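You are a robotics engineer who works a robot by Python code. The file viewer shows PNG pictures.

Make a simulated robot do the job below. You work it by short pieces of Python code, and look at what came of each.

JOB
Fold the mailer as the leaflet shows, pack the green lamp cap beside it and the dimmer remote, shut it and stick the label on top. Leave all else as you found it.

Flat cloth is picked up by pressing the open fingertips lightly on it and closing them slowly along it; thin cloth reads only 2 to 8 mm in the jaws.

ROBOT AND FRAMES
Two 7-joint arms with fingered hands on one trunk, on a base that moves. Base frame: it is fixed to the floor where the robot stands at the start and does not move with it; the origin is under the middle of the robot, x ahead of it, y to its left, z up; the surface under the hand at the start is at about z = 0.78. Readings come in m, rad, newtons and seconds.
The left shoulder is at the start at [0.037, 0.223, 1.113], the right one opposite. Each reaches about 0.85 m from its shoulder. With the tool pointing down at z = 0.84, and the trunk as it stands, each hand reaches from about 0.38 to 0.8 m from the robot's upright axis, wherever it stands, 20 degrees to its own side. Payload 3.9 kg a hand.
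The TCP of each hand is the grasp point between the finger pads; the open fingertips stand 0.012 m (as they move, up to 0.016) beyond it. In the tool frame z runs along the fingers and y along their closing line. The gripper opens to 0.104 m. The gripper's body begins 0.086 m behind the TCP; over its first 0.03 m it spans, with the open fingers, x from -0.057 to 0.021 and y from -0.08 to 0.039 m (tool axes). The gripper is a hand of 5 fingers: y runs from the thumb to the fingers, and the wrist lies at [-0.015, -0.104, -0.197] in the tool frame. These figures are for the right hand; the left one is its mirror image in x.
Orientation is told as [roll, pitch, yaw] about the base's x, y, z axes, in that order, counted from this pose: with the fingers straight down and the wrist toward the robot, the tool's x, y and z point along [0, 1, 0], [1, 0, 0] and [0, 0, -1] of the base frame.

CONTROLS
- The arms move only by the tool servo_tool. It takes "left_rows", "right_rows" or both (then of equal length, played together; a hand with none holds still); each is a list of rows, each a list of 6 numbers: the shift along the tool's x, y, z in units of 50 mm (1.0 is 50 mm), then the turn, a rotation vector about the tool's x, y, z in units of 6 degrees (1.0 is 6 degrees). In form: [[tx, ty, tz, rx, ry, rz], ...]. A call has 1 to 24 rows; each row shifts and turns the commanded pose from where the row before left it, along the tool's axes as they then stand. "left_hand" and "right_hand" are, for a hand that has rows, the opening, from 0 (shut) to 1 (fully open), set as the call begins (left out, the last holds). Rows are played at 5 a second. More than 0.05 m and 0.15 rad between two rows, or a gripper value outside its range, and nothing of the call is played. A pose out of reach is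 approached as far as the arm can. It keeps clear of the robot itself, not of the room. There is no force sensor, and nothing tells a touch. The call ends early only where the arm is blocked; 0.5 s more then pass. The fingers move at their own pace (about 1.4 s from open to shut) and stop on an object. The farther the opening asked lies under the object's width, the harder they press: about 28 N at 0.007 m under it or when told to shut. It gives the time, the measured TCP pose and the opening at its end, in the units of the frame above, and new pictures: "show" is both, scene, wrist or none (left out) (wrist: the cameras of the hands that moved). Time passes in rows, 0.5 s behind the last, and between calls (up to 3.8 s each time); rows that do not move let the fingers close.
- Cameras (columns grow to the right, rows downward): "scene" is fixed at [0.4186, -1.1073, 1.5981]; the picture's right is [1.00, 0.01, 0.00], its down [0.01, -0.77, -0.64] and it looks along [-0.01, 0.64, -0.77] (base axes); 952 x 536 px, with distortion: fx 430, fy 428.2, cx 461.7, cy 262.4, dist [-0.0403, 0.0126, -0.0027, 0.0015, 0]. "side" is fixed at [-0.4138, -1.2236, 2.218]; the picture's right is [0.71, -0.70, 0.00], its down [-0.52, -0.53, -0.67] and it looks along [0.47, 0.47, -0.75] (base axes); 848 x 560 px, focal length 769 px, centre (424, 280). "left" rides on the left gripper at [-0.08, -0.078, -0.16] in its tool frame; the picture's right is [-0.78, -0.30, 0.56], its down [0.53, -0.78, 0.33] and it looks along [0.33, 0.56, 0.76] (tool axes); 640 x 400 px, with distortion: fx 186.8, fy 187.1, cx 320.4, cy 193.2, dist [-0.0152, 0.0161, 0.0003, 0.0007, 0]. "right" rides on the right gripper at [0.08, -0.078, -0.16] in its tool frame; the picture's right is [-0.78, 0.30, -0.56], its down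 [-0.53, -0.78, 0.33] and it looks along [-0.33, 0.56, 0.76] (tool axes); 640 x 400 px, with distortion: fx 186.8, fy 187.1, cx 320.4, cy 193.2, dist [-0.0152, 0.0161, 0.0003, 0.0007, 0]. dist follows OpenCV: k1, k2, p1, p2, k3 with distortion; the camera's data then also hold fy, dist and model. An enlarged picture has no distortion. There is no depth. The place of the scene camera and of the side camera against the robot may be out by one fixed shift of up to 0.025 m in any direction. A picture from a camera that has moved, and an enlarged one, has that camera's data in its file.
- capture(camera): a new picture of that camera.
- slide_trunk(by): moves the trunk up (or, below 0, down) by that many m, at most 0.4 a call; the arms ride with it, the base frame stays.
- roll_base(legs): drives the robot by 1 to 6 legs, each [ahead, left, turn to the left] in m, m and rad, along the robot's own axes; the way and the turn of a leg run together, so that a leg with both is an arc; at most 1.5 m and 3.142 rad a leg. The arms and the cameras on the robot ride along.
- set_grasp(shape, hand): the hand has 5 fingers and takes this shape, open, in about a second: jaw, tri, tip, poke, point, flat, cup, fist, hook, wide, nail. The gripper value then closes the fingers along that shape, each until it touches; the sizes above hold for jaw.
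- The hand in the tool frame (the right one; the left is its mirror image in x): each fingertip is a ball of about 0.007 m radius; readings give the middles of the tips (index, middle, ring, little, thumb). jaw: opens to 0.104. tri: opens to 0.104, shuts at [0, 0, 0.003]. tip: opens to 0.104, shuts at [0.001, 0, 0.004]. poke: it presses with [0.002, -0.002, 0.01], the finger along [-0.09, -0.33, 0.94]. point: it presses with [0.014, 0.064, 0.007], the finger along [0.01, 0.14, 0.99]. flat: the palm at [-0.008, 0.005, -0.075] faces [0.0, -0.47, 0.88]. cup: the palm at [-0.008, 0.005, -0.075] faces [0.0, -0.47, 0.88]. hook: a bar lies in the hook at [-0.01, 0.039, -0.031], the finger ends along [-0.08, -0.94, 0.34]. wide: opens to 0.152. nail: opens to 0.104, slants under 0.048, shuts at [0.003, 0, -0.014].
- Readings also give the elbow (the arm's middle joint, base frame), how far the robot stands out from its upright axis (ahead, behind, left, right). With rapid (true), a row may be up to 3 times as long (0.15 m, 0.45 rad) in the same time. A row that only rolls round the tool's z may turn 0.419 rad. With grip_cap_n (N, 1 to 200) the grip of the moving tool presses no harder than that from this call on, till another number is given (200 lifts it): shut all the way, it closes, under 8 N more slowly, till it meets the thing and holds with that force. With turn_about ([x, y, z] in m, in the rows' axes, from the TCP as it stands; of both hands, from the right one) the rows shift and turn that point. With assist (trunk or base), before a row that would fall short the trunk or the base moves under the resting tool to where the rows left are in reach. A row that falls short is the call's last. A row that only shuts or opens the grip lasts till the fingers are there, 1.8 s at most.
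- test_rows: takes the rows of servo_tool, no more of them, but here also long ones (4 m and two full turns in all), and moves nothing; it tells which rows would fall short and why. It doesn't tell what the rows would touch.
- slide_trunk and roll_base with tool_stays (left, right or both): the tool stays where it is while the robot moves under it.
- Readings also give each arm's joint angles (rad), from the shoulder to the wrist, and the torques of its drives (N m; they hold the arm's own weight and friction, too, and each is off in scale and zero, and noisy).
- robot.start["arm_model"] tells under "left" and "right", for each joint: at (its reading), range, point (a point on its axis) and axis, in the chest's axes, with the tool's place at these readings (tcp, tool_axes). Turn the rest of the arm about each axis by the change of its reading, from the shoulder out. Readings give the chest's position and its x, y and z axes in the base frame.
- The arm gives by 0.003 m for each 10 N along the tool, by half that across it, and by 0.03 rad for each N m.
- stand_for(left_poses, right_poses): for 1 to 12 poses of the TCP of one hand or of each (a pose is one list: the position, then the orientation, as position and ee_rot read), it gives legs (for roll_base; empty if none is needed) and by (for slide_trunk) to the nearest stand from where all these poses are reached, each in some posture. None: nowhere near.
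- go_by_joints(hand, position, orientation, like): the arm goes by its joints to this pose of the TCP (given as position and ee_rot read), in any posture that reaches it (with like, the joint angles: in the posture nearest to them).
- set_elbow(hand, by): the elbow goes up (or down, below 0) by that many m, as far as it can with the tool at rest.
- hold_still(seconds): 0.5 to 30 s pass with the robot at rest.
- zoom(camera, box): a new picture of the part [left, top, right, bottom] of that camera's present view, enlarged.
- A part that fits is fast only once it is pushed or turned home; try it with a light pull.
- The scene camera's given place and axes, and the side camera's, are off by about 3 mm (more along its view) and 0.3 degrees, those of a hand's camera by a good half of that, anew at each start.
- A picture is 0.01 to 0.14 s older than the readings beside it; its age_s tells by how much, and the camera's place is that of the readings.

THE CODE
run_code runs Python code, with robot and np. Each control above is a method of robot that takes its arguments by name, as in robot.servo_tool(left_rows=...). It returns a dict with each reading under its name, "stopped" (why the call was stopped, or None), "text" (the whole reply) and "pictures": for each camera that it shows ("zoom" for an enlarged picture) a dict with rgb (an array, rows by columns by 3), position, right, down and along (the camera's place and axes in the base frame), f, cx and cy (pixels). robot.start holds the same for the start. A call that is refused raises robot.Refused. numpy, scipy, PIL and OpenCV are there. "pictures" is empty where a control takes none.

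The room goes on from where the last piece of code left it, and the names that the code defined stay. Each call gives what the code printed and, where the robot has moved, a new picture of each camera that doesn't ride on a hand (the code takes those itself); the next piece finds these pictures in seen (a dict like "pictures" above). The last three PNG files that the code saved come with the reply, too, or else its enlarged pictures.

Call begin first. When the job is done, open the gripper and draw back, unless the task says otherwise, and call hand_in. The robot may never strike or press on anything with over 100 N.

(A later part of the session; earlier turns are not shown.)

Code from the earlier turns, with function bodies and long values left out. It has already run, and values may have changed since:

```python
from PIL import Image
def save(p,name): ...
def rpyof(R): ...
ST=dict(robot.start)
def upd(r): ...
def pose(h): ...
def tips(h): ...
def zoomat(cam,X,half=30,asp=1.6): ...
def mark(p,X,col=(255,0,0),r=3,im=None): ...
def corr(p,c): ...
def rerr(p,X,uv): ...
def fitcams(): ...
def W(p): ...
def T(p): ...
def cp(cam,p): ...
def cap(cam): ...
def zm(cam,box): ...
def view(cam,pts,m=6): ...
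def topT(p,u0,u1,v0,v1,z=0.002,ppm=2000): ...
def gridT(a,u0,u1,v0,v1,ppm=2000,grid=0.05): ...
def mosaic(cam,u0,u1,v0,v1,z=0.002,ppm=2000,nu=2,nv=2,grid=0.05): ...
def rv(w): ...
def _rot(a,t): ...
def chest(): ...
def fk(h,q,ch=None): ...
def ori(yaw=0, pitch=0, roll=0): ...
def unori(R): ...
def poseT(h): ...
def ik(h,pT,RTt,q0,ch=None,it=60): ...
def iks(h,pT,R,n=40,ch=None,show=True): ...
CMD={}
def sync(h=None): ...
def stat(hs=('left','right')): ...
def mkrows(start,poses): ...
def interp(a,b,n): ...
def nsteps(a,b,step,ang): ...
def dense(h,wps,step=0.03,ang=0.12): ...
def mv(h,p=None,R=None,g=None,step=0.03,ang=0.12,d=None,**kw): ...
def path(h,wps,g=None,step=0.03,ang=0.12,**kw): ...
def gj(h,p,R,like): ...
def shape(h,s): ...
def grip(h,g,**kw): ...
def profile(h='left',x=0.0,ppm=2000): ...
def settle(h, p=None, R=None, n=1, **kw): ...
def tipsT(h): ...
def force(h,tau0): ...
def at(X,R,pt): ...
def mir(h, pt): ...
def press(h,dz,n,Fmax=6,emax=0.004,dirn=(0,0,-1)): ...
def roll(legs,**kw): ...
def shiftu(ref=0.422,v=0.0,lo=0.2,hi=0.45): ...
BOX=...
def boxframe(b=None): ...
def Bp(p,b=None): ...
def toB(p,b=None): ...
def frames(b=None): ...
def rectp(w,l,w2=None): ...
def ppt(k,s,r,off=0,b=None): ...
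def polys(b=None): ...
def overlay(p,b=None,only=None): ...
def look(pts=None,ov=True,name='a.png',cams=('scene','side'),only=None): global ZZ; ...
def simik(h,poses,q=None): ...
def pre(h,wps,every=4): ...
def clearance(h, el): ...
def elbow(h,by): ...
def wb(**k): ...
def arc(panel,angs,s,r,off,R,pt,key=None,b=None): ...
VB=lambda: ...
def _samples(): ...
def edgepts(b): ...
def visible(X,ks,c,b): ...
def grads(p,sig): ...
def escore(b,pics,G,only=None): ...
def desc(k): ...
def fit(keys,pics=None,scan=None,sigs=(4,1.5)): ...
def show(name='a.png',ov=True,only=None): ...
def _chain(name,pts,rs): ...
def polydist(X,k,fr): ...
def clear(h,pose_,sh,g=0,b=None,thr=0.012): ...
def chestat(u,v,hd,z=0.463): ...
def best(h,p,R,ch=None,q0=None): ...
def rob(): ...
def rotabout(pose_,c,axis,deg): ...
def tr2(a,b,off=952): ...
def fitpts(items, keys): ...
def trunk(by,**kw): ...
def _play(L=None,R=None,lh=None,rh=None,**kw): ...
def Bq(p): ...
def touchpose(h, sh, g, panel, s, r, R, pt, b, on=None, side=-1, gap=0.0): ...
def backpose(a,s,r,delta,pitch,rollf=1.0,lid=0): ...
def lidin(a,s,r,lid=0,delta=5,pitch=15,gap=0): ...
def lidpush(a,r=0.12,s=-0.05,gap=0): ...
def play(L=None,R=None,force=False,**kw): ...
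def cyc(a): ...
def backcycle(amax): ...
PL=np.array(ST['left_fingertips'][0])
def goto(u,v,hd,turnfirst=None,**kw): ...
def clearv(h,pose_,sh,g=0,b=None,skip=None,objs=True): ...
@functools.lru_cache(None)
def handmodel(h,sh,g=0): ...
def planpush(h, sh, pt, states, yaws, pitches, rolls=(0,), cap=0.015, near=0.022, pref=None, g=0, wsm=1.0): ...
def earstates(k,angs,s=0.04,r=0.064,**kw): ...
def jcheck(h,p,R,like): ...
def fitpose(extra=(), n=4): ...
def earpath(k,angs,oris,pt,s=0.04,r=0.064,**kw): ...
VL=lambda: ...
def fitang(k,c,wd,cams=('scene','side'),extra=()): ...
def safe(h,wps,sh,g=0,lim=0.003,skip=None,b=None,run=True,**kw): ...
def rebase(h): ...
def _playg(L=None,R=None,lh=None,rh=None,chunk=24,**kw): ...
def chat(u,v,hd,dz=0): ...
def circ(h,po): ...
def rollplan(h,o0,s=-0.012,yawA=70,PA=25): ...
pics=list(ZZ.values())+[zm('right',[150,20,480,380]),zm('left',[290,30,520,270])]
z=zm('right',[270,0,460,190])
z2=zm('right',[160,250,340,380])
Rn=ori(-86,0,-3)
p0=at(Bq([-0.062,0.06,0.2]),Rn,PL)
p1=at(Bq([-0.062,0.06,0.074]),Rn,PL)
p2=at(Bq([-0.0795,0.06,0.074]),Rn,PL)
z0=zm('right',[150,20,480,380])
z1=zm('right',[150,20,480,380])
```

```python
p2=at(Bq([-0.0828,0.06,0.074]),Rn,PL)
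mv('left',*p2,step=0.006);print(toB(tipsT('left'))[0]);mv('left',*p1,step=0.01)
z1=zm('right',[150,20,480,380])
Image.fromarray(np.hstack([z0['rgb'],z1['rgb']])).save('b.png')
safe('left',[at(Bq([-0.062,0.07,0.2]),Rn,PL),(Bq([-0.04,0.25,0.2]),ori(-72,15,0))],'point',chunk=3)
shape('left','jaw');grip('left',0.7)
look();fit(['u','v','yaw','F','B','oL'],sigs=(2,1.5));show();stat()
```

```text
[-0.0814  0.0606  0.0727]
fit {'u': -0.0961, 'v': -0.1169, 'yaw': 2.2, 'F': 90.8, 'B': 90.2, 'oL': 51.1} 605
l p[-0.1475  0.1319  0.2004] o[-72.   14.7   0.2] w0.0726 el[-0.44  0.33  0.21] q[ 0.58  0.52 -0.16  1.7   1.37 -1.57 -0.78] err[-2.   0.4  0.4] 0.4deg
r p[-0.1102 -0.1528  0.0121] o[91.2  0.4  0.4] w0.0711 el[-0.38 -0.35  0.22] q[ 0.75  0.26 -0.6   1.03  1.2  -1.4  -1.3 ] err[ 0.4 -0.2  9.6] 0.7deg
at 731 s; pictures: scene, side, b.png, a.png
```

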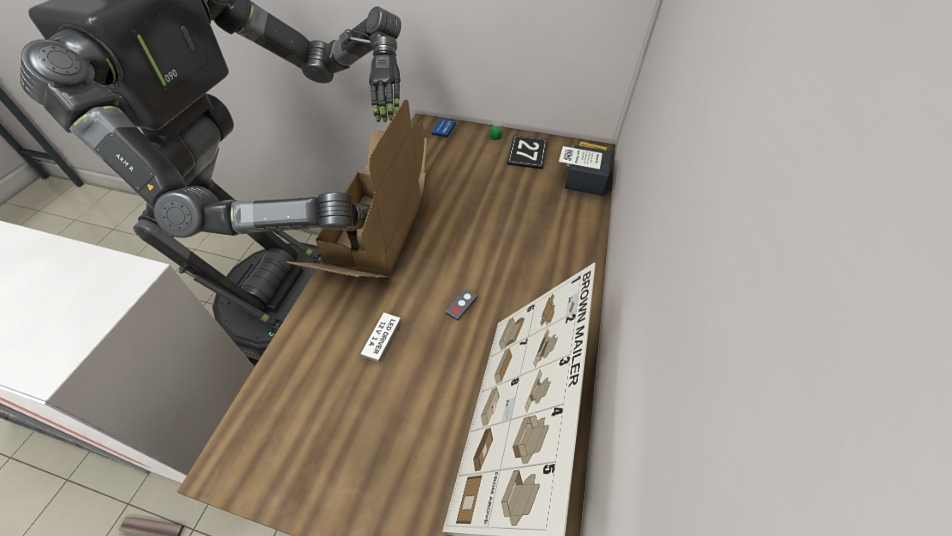

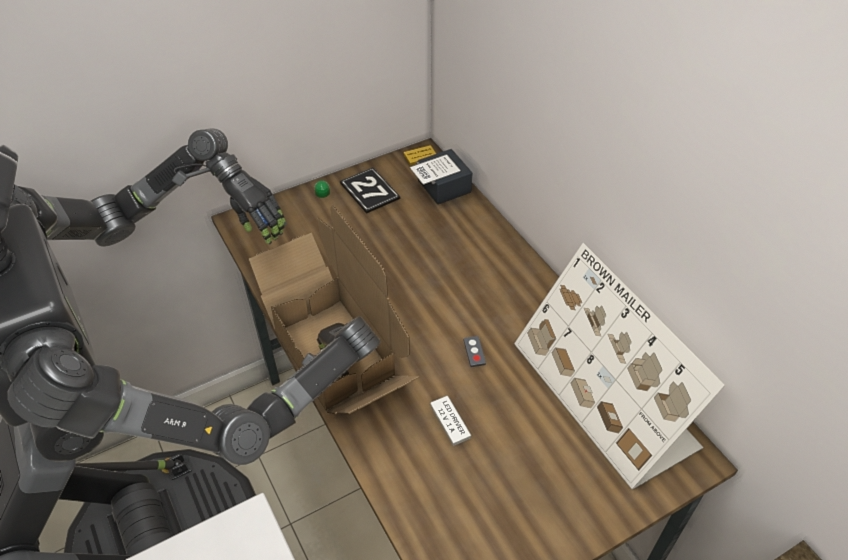

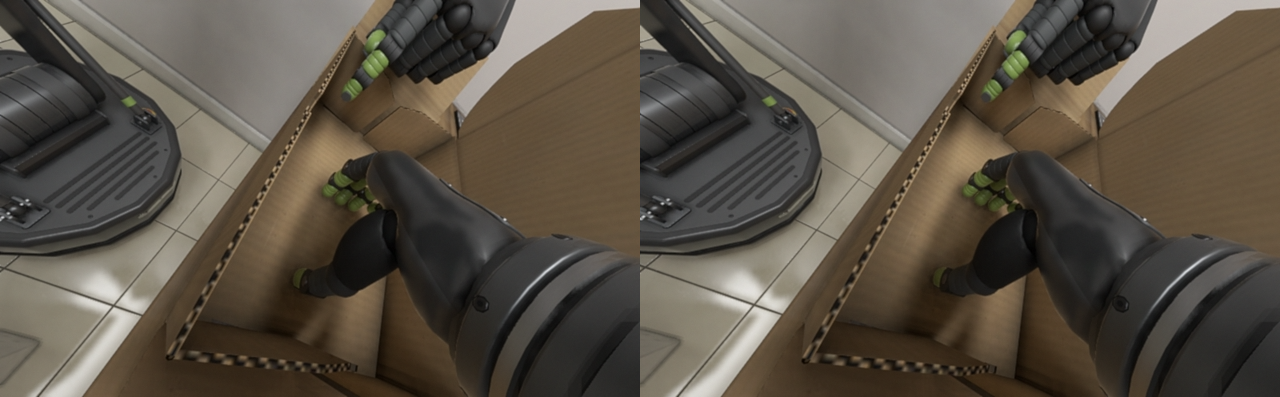

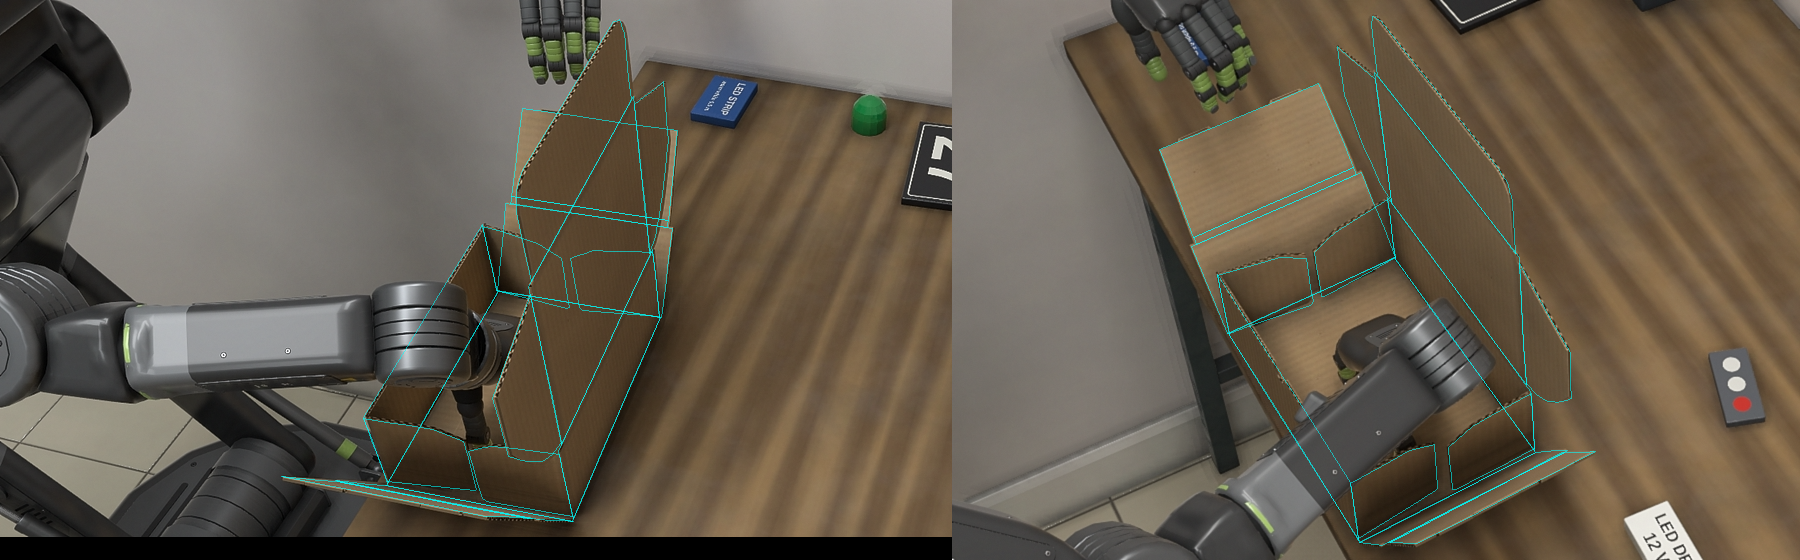

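```python
RP=rollplan('left',51)
p,R=RP[0][0]
safe('left',[(p+[0,0.022,0.10],R),(p+[0,0.018,0.0],R)],'jaw',0.7,chunk=3)
rebase('left')
path('left',[x[0] for x in RP[:6]],step=0.012,chunk=5)
BOX.update(oL=88,sL=22,iL=22);look();fit(['oL','sL','iL'],scan={'iL':20});show();stat()
save(zm('right',[250,0,500,200]),'b.png')
```

```text
rebase left [-0.4  0.9  0.4] [0.1  0.11 0.07]
fit {'oL': 89.7, 'sL': 40.9, 'iL': 1.9} 581
l p[-0.1129  0.0227  0.1305] o[-87.9  19.1   0.1] w0.0716 el[-0.39  0.25  0.21] q[ 0.7   0.27 -0.34  1.3   1.36 -1.51 -1.15] err[ 0.6 -0.5  0.7] 0.4deg
r p[-0.11   -0.1527  0.0124] o[91.1  0.5  0.5] w0.0731 el[-0.38 -0.35  0.22] q[ 0.75  0.26 -0.59  1.03  1.2  -1.4  -1.3 ] err[ 0.7 -0.1  9.9] 0.8deg
at 743 s; pictures: scene, side, a.png, b.png
```

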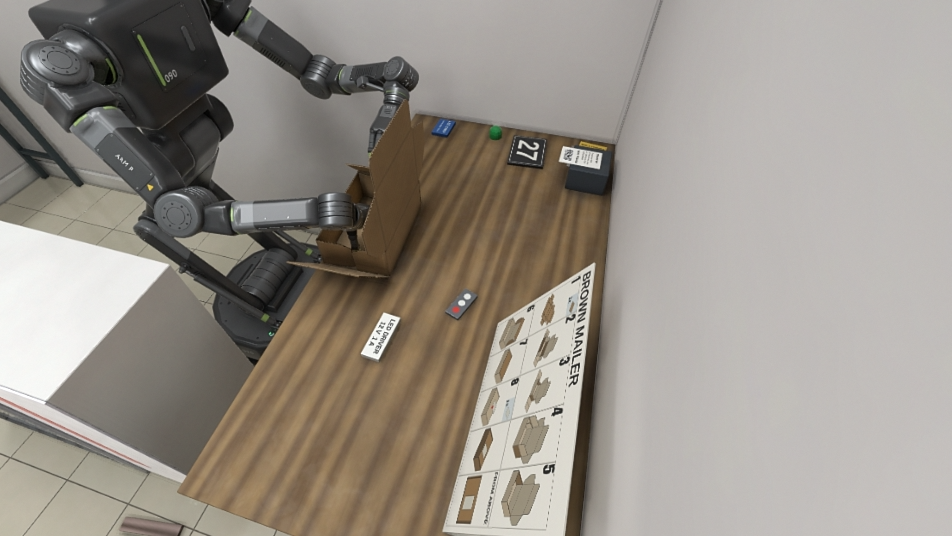

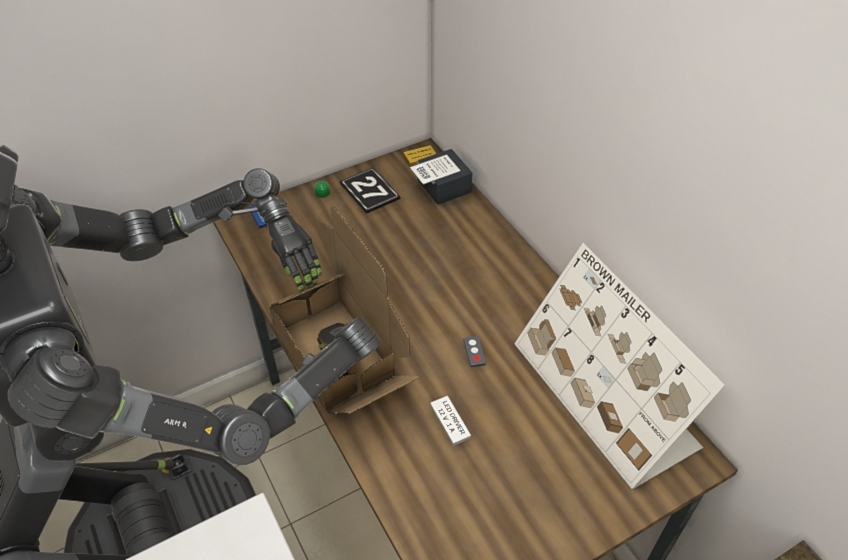

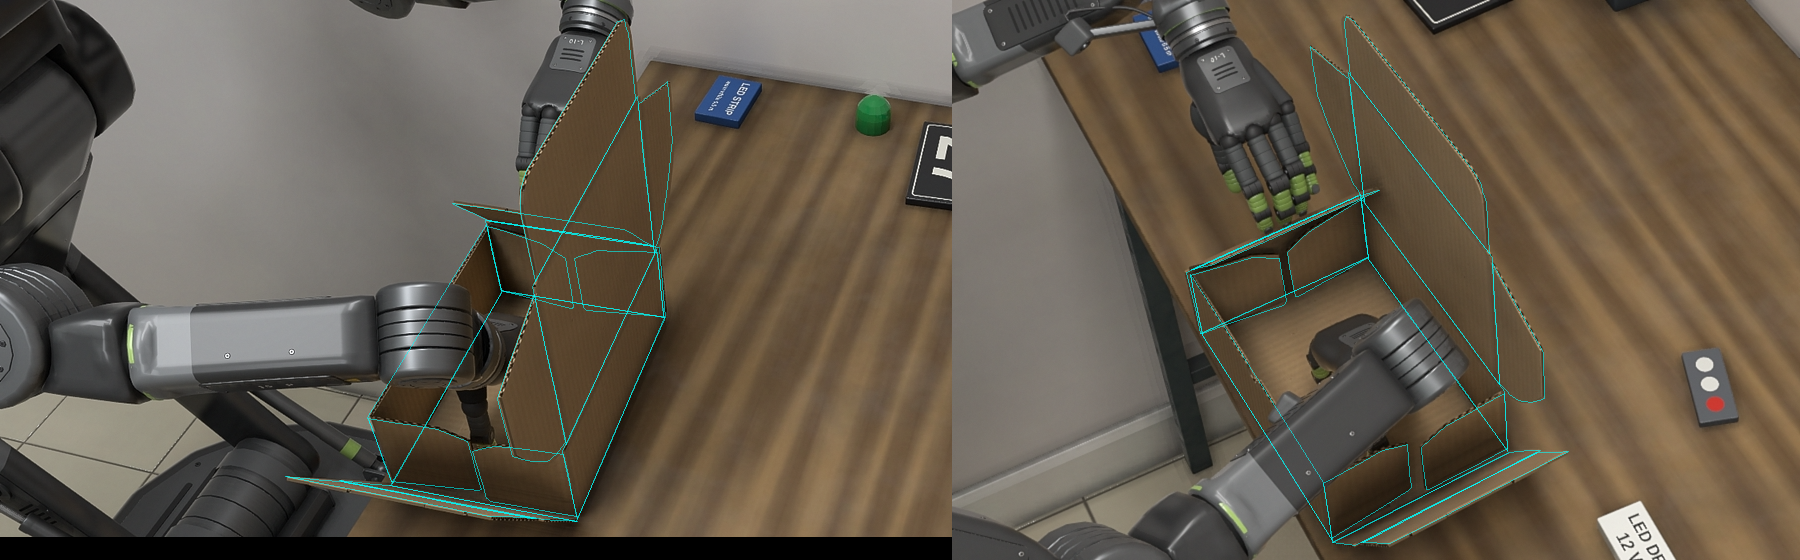

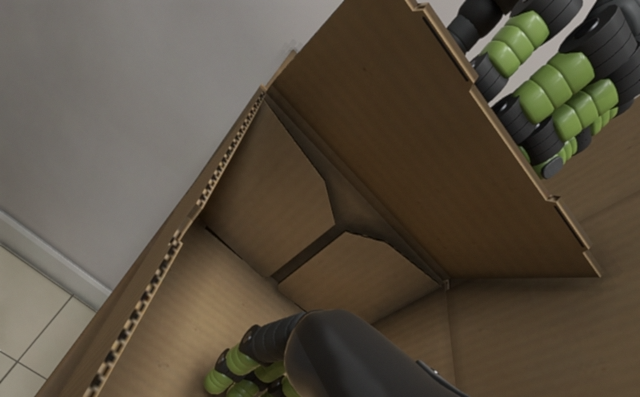

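```python
tau0=np.array(ST['left_joint torques'])
path('left',[x[0] for x in RP[6:10]],step=0.01,chunk=5)
BOX.update(oL=90,sL=60,iL=45);look();fit(['oL','sL','iL'],scan={'iL':20});show();stat();print(toB(tipsT('left')).round(3))
Image.fromarray(np.hstack([zm('right',[250,0,500,200])['rgb'],zm('left',[180,60,500,316])['rgb']])).save('b.png')
```

```text
fit {'oL': 86.8, 'sL': 68.5, 'iL': 37.6} 516
l p[-0.1131 -0.0053  0.0924] o[-87.7   0.1   0.1] w0.0732 el[-0.37  0.22  0.22] q[ 0.78  0.2  -0.56  1.26  1.09 -1.5  -1.  ] err[-0.7 -0.   1. ] 0.1deg
r p[-0.1101 -0.153   0.0121] o[91.2  0.4  0.5] w0.0733 el[-0.38 -0.35  0.22] q[ 0.75  0.26 -0.6   1.03  1.2  -1.4  -1.3 ] err[ 0.6 -0.4  9.6] 0.7deg
[[-0.018  0.067  0.086]
 [-0.002  0.069  0.087]
 [ 0.016  0.068  0.091]
 [ 0.03   0.066  0.104]
 [-0.013  0.157  0.087]]
at 746 s; pictures: scene, side, a.png, b.png
```

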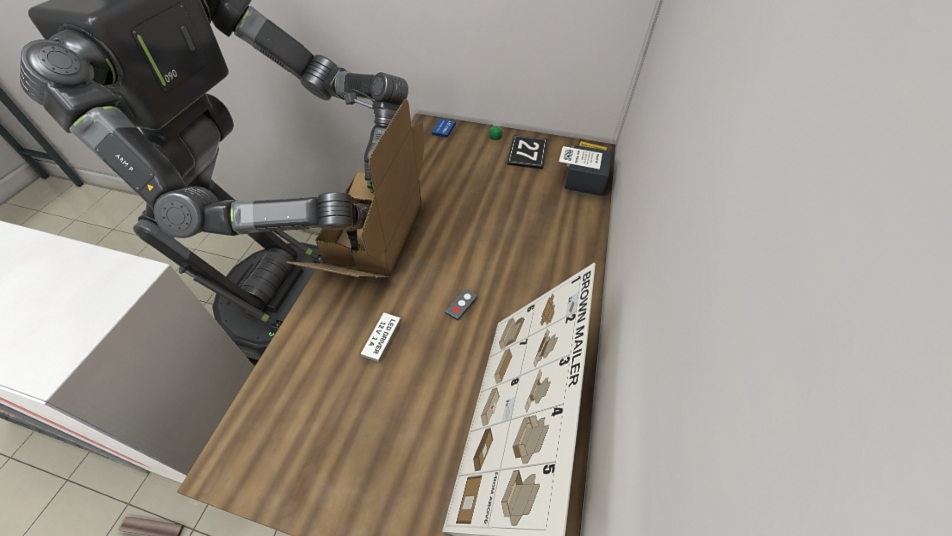

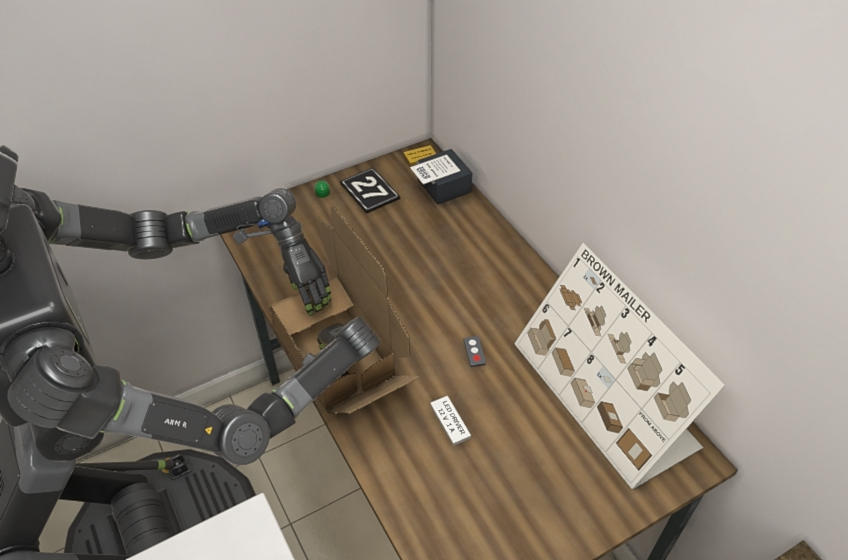

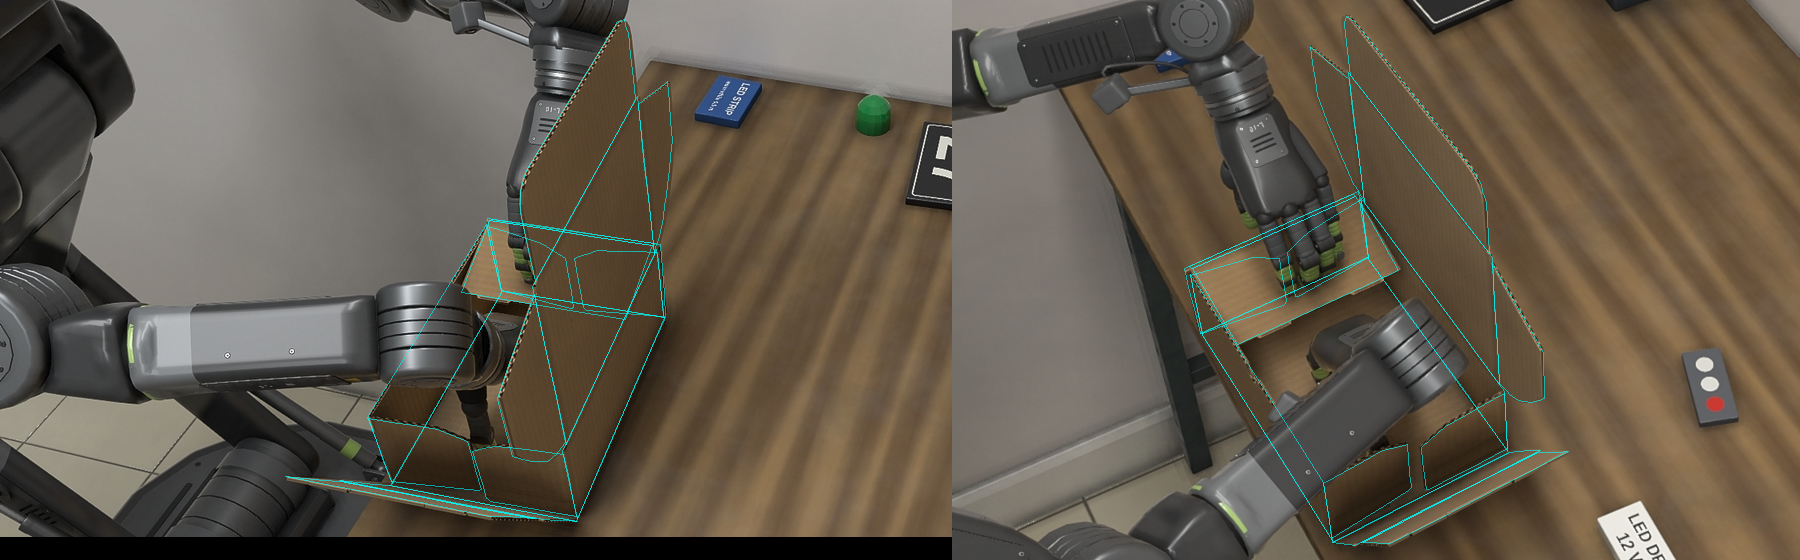

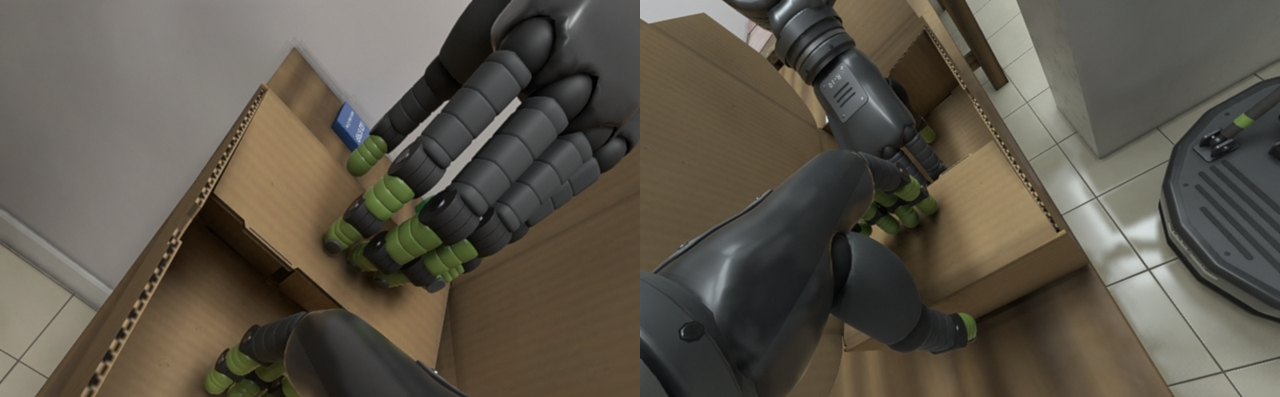

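```python
for po,g,b,lab in RP[10:14]:
    mv('left',po[0]+[0,0.001,0],po[1],g=g+0.015,step=0.007,grip_cap_n=14)
    print(lab,g,round(ST['left_width'],4),toB(tipsT('left'))[[1,4]].round(4).tolist(),((poseT('left')[0]-CMD['left'][0])*1000).round(1))
BOX.update(oL=90,sL=85,iL=70);look();fit(['oL','sL','iL'],scan={'iL':15});show();stat()
Image.fromarray(np.hstack([zm('right',[250,0,500,200])['rgb'],zm('left',[180,60,500,316])['rgb']])).save('b.png')
```

```text
(90, 120) 0.526 0.0515 [[-0.0022, 0.0759, 0.0714], [-0.0133, 0.143, 0.0718]] [-1.9  3.   1.1]
(90, 132) 0.479 0.052 [[-0.001, 0.0757, 0.0601], [-0.0116, 0.1427, 0.061]] [-0.  -0.5  2.9]
(90, 144) 0.409 0.0418 [[-0.0022, 0.0846, 0.0469], [-0.0132, 0.1416, 0.0484]] [-0.8 -0.1  1. ]
(90, 156) 0.316 0.0315 [[-0.0017, 0.0987, 0.0387], [-0.0125, 0.1413, 0.0403]] [-0.8  3.2  0.9]
fit {'oL': 85.4, 'sL': 134.5, 'iL': 18.2} 488
l p[-0.1134  0.003   0.0431] o[-87.7  -0.5  -0. ] w0.0315 el[-0.38  0.22  0.21] q[ 0.74  0.19 -0.58  1.17  1.08 -1.42 -1.09] err[-0.8  3.2  0.9] 0.5deg
r p[-0.11   -0.1524  0.0123] o[91.1  0.7  0.4] w0.0733 el[-0.38 -0.35  0.22] q[ 0.75  0.26 -0.59  1.03  1.2  -1.4  -1.3 ] err[0.7 0.2 9.8] 0.9deg
at 750 s; pictures: scene, side, a.png, b.png
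```

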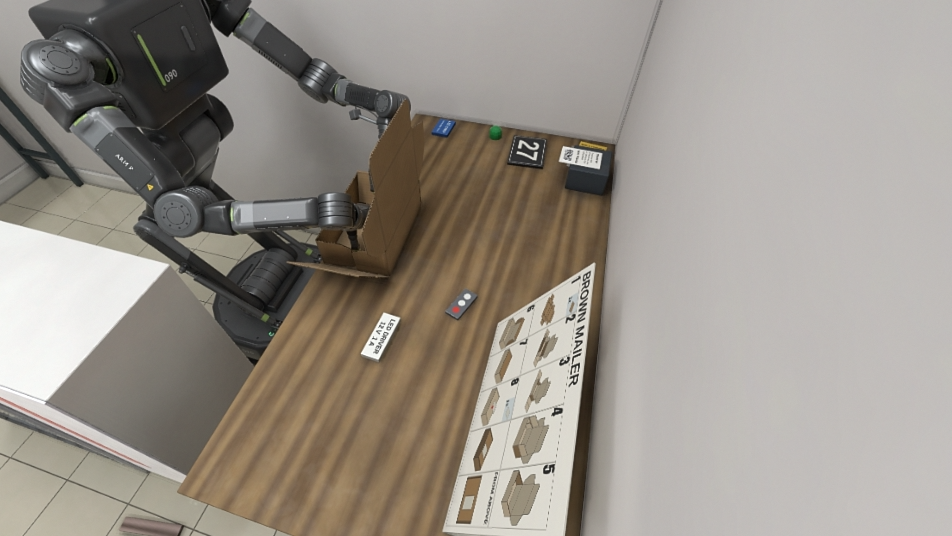

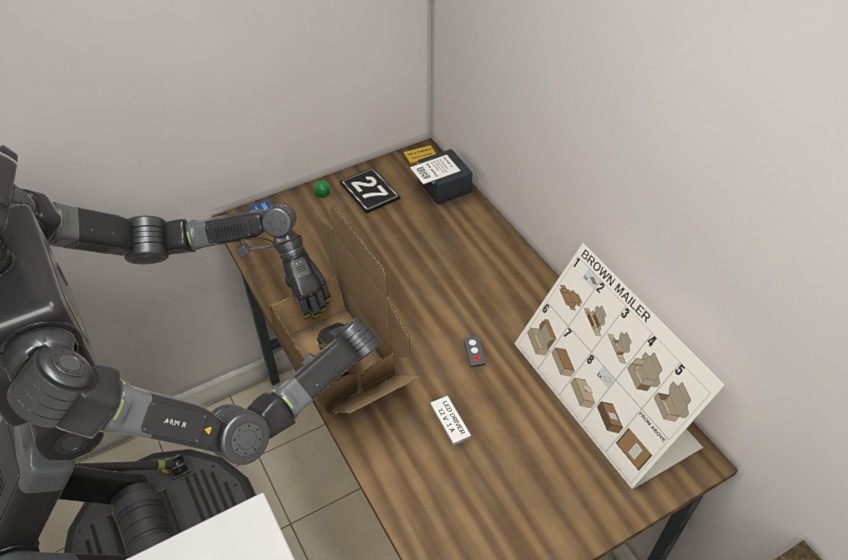

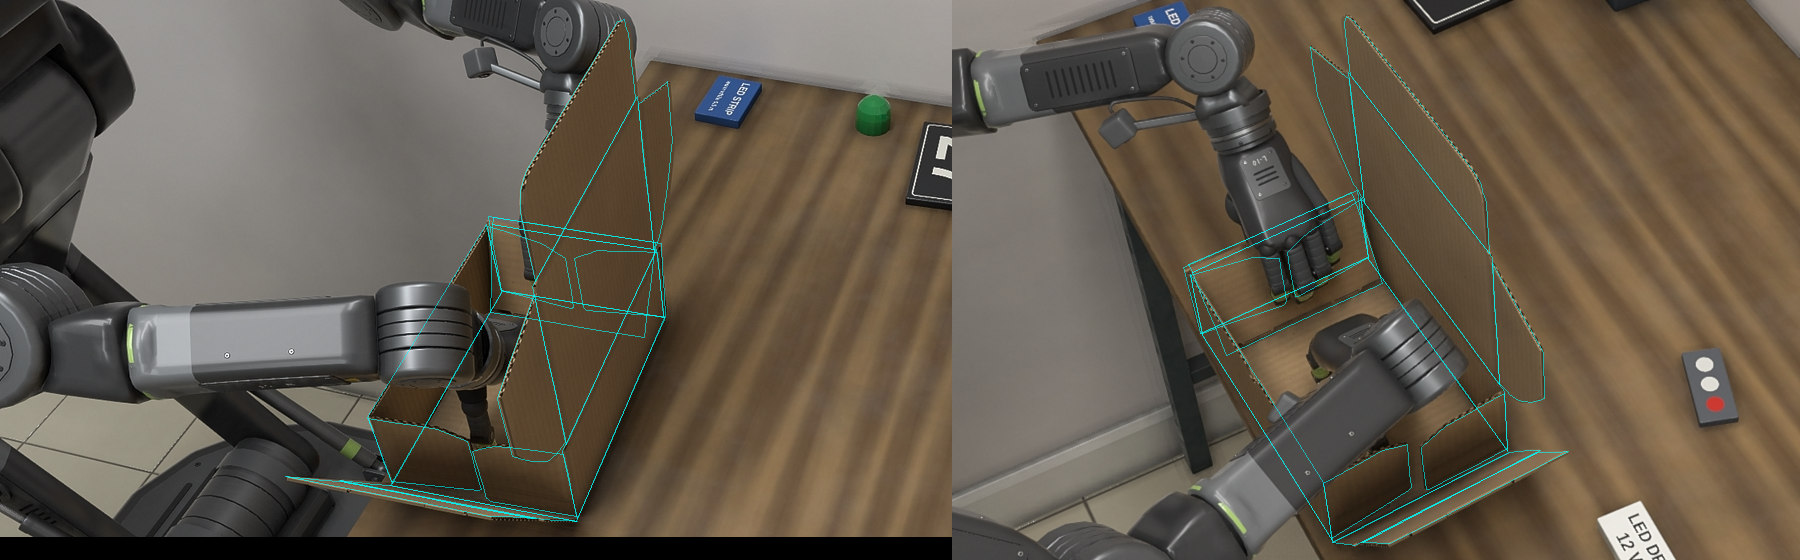

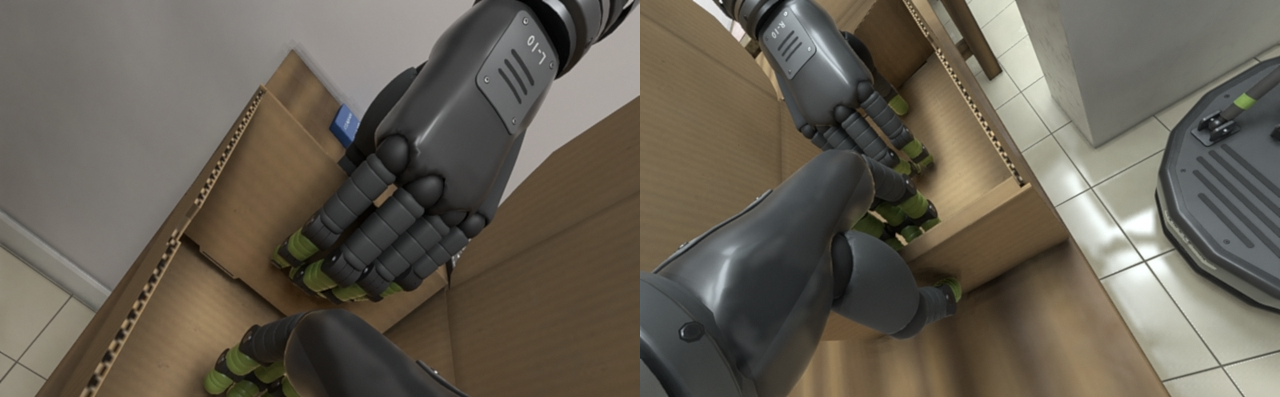

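```python
for (po,g,b,lab),dz in zip(RP[14:16],(0.002,0.004)):
    mv('left',po[0]+[0,0.0005,dz],po[1],g=g+0.01,step=0.004,grip_cap_n=14)
    print(lab,g,round(ST['left_width'],4),toB(tipsT('left')).round(4).tolist(),((poseT('left')[0]-CMD['left'][0])*1000).round(1))
    save(zm('right',[270,40,440,170]),'c%d.png'%lab[1])
BOX.update(oL=90,sL=90,iL=90);look(ov=False);stat()
```

```text
(90, 168) 0.206 0.0261 [[-0.017, 0.1108, 0.0342], [-0.001, 0.108, 0.0361], [0.015, 0.1064, 0.0371], [0.0308, 0.106, 0.0491], [-0.0115, 0.1399, 0.0369]] [-0.1  3.4  2.3]
(90, 180) 0.082 0.0182 [[-0.0164, 0.1186, 0.0321], [0.0, 0.1171, 0.0326], [0.016, 0.1142, 0.0351], [0.0326, 0.1146, 0.047], [-0.0107, 0.1391, 0.0343]] [0.8 1.4 2.3]
l p[-0.1121  0.0117  0.0364] o[-87.6  -0.3   0.1] w0.0182 el[-0.38  0.23  0.21] q[ 0.73  0.21 -0.57  1.16  1.09 -1.42 -1.12] err[0.8 1.4 2.3] 0.3deg
r p[-0.11   -0.1528  0.012 ] o[91.1  0.6  0.4] w0.0711 el[-0.38 -0.35  0.22] q[ 0.75  0.26 -0.59  1.03  1.2  -1.4  -1.3 ] err[ 0.7 -0.2  9.5] 0.8deg
at 752 s; pictures: scene, side, c168.png, c180.png, a.png
```

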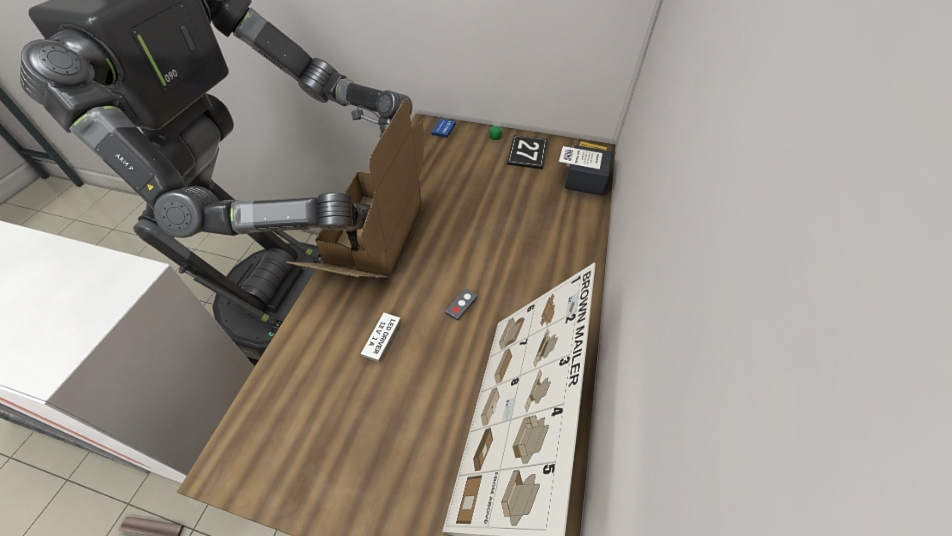

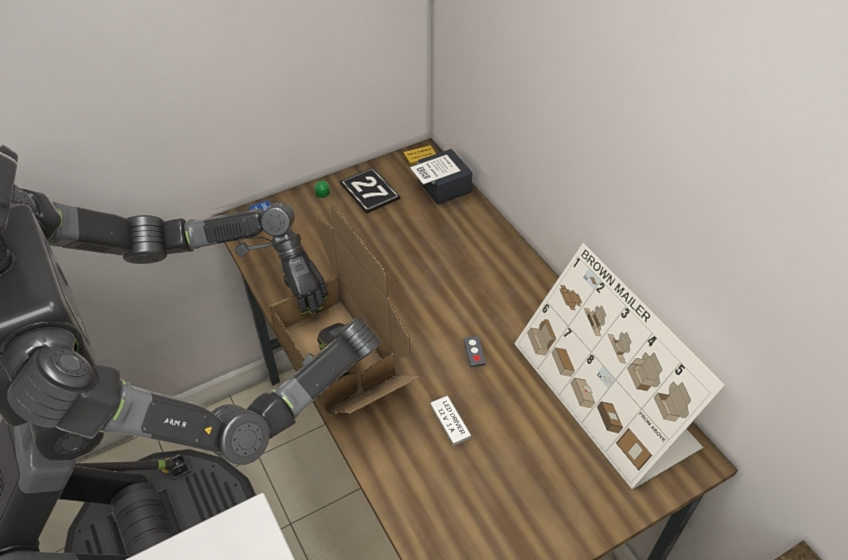

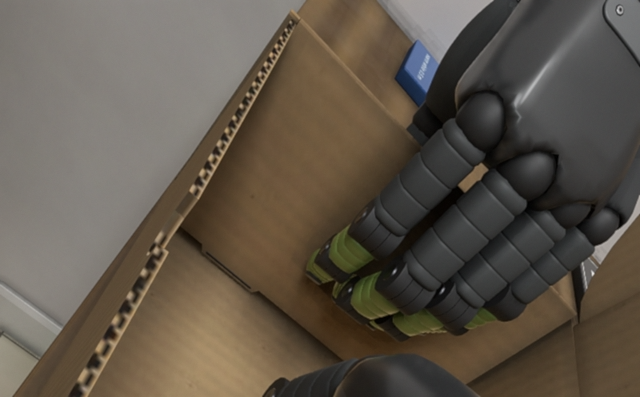

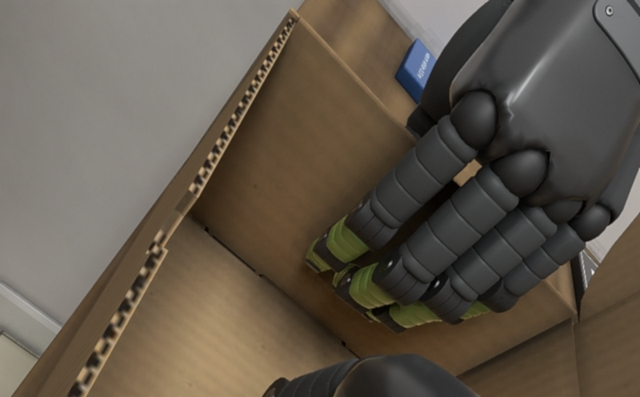

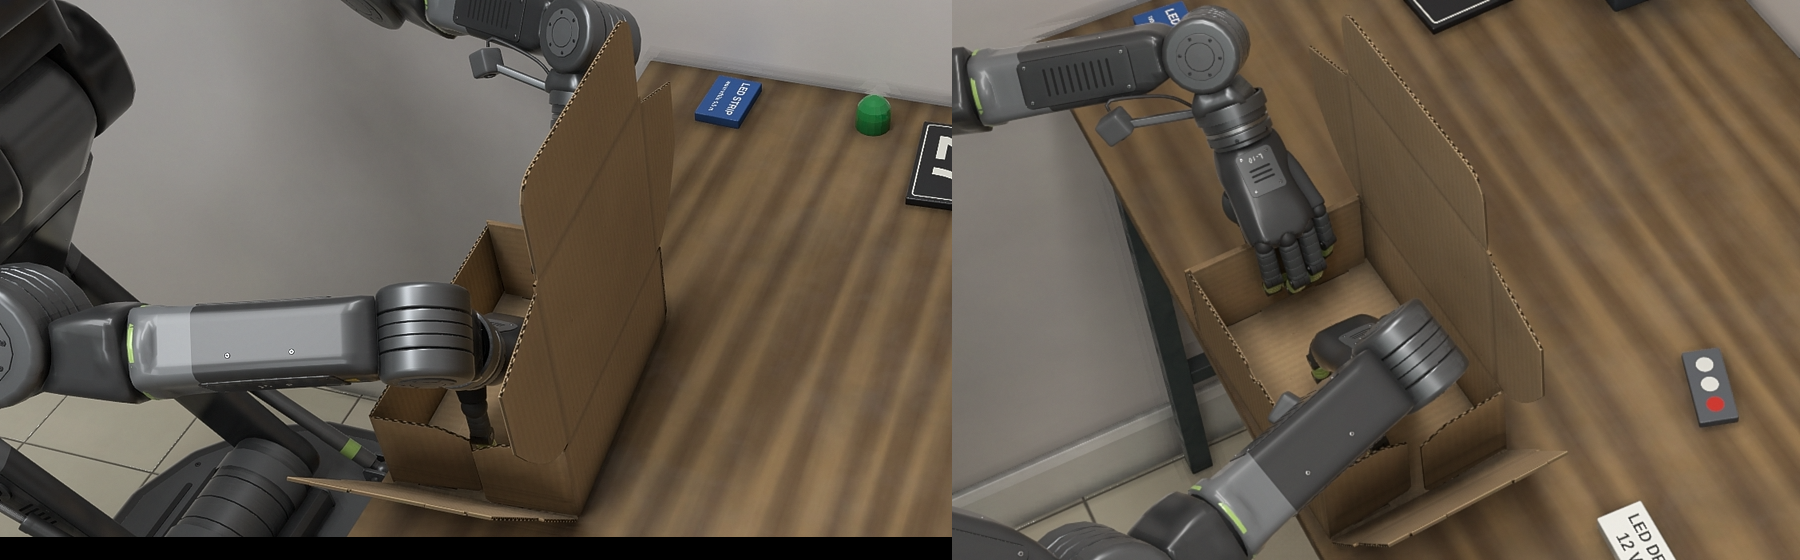

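```python
mv('left',d=[0,0.001,0],g=0,grip_cap_n=20);mv('left')
print(round(ST['left_width'],4),toB(tipsT('left')).round(4).tolist())
za=zm('right',[290,80,400,165])
mv('left',d=[0,-0.002,0],g=0.3);mv('left')
print(round(ST['left_width'],4),toB(tipsT('left')).round(4).tolist())
zb=zm('right',[290,80,400,165])
Image.fromarray(np.hstack([za['rgb'],zb['rgb']])).save('b.png')
look(Bq([[-0.09,0.05,0],[0.09,0.14,0.1],[-0.09,0.14,0.1],[0.09,0.05,0]]),ov=False)
```

```text
0.0124 [[-0.0169, 0.1223, 0.0333], [-0.0015, 0.1213, 0.034], [0.0148, 0.1205, 0.0361], [0.0303, 0.1201, 0.0469], [-0.0121, 0.1409, 0.035]]
0.0319 [[-0.0175, 0.1039, 0.0295], [-0.0017, 0.1027, 0.0299], [0.0146, 0.1026, 0.0326], [0.0318, 0.1007, 0.0457], [-0.0117, 0.1499, 0.031]]
at 755 s; pictures: scene, side, b.png, a.png
```

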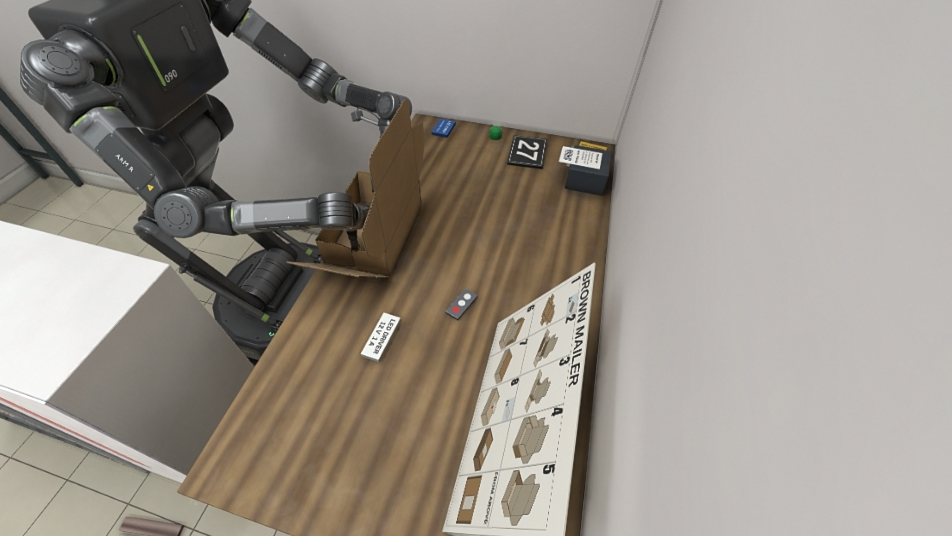

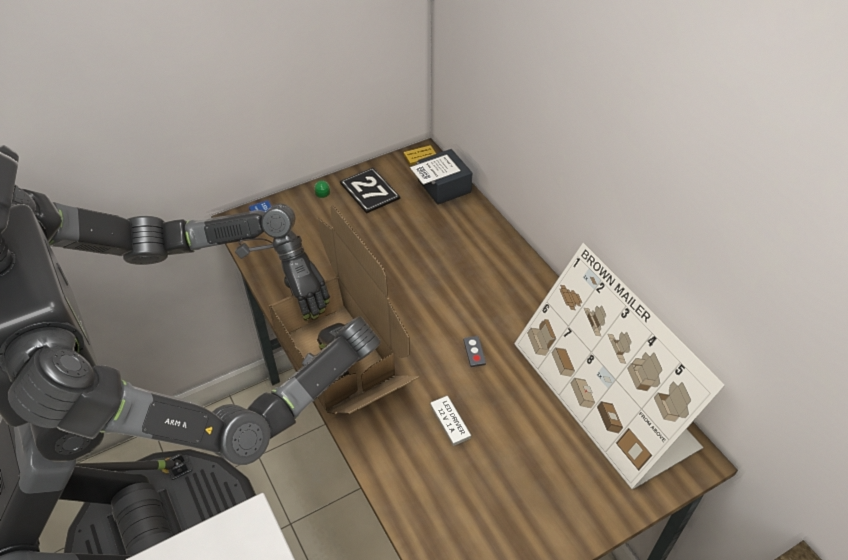

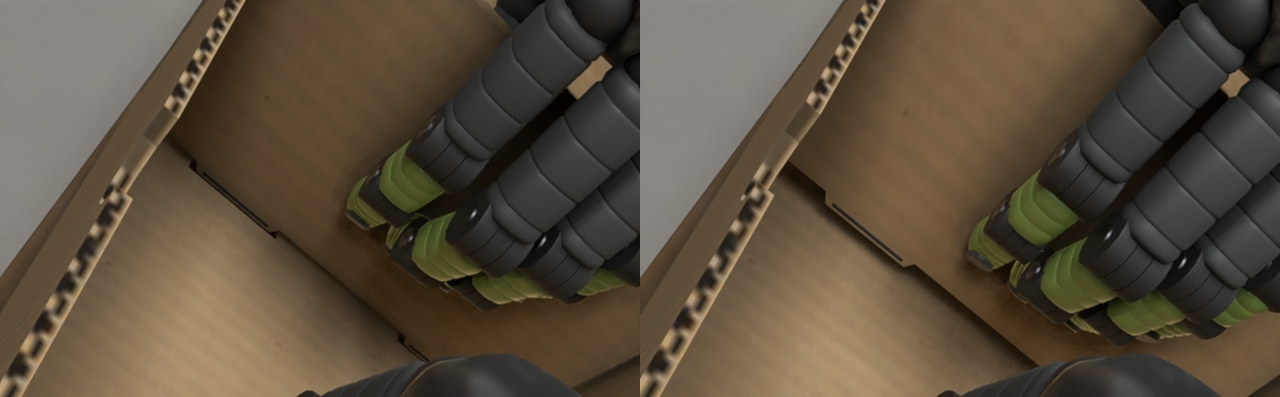

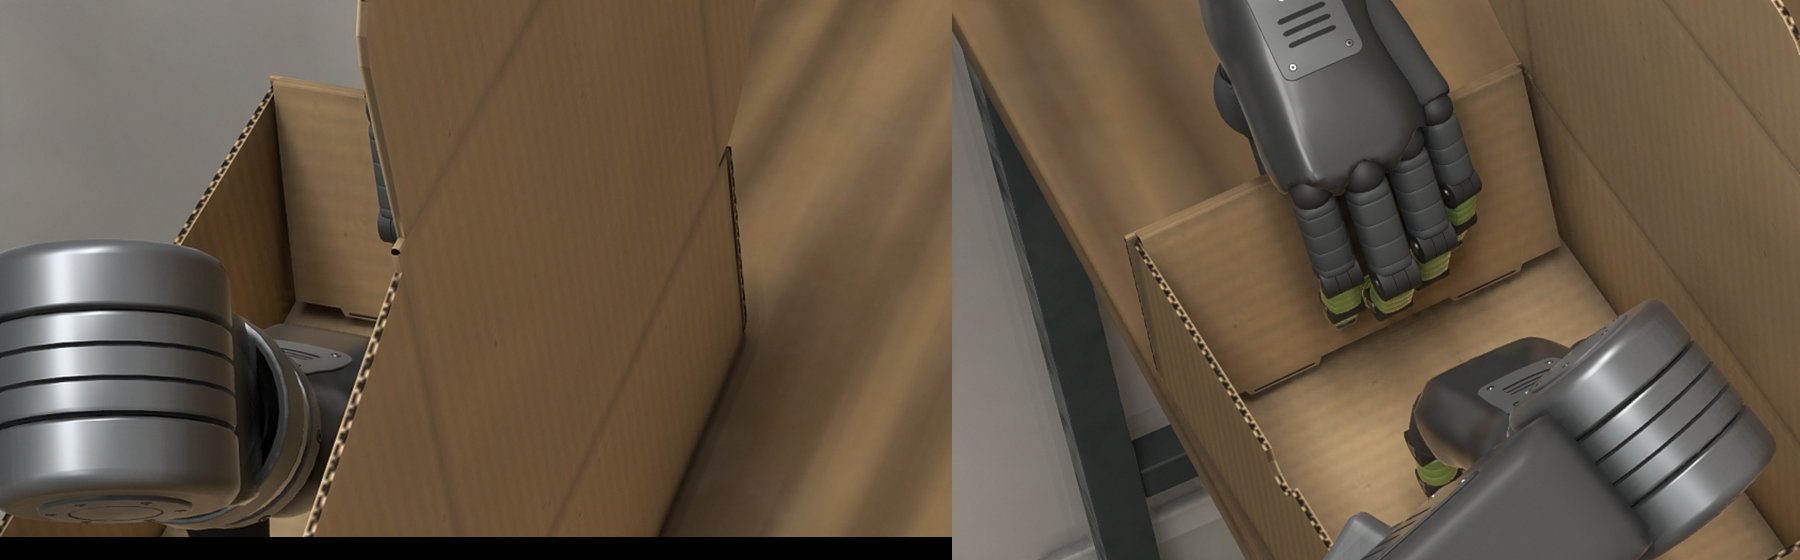

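```python
mv('left',d=[0,0.002,0.0],g=0,grip_cap_n=12);mv('left')
print(round(ST['left_width'],4),toB(tipsT('left')).round(4).tolist())
def vw(cam,c,r):
    return view(cam,Bq(np.array(c)+r*np.array([[1,0,0],[-1,0,0],[0,1,0],[0,-1,0],[0,0,1],[0,0,-1]])),m=0)
def grid(ps,name='a.png',cols=2,w=800):
    ims=[Image.fromarray(np.asarray(p['rgb'] if isinstance(p,dict) else p).astype(np.uint8)) for p in ps];ims=[i.resize((w,int(w*i.height/i.width))) for i in ims]
    H=max(i.height for i in ims);rows=(len(ims)+cols-1)//cols;G=Image.new('RGB',(w*cols,H*rows))
    for k,i in enumerate(ims): G.paste(i,(w*(k%cols),H*(k//cols)))
    G.save(name)
grid([vw('side',[-0.075,0.128,0.08],0.03),vw('left',[-0.07,0.128,0.088],0.025),vw('right',[-0.07,0.128,0.085],0.03),vw('right',[-0.046,0.126,0.003],0.03)])
```

```text
0.0232 [[-0.0192, 0.1148, 0.0287], [-0.003, 0.1101, 0.0281], [0.0148, 0.1125, 0.0316], [0.029, 0.111, 0.0441], [-0.0144, 0.1415, 0.0309]]
Traceback (most recent call last):
  File "code130", line 11, in <module>
    grid([vw('side',[-0.075,0.128,0.08],0.03),vw('left',[-0.07,0.128,0.088],0.025),vw('right',[-0.07,0.128,0.085],0.03),vw('right',[-0.046,0.126,0.003],0.03)])
                                                                                   ~~^^^^^^^^^^^^^^^^^^^^^^^^^^^^^^^^^^
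  File "code130", line 5, in vw
    return view(cam,Bq(np.array(c)+r*np.array([[1,0,0],[-1,0,0],[0,1,0],[0,-1,0],[0,0,1],[0,0,-1]])),m=0)
  File "code11", line 13, in view
    return zm(cam,[max(0,uv[:,0].min()-m),max(0,uv[:,1].min()-m),min(Wd,uv[:,0].max()+m),min(H,uv[:,1].max()+m)])
  File "code11", line 9, in zm
    def zm(cam,box): return cp(cam,robot.zoom(camera=cam,box=[int(b) for b in box])['pictures']['zoom'])
                                   ~~~~~~~~~~^^^^^^^^^^^^^^^^^^^^^^^^^^^^^^^^^^^^^^
Refused: 2730 is not a number from 0 to 400
at 757 s; pictures: scene, side, 883_zoom.png, 884_zoom.png
```

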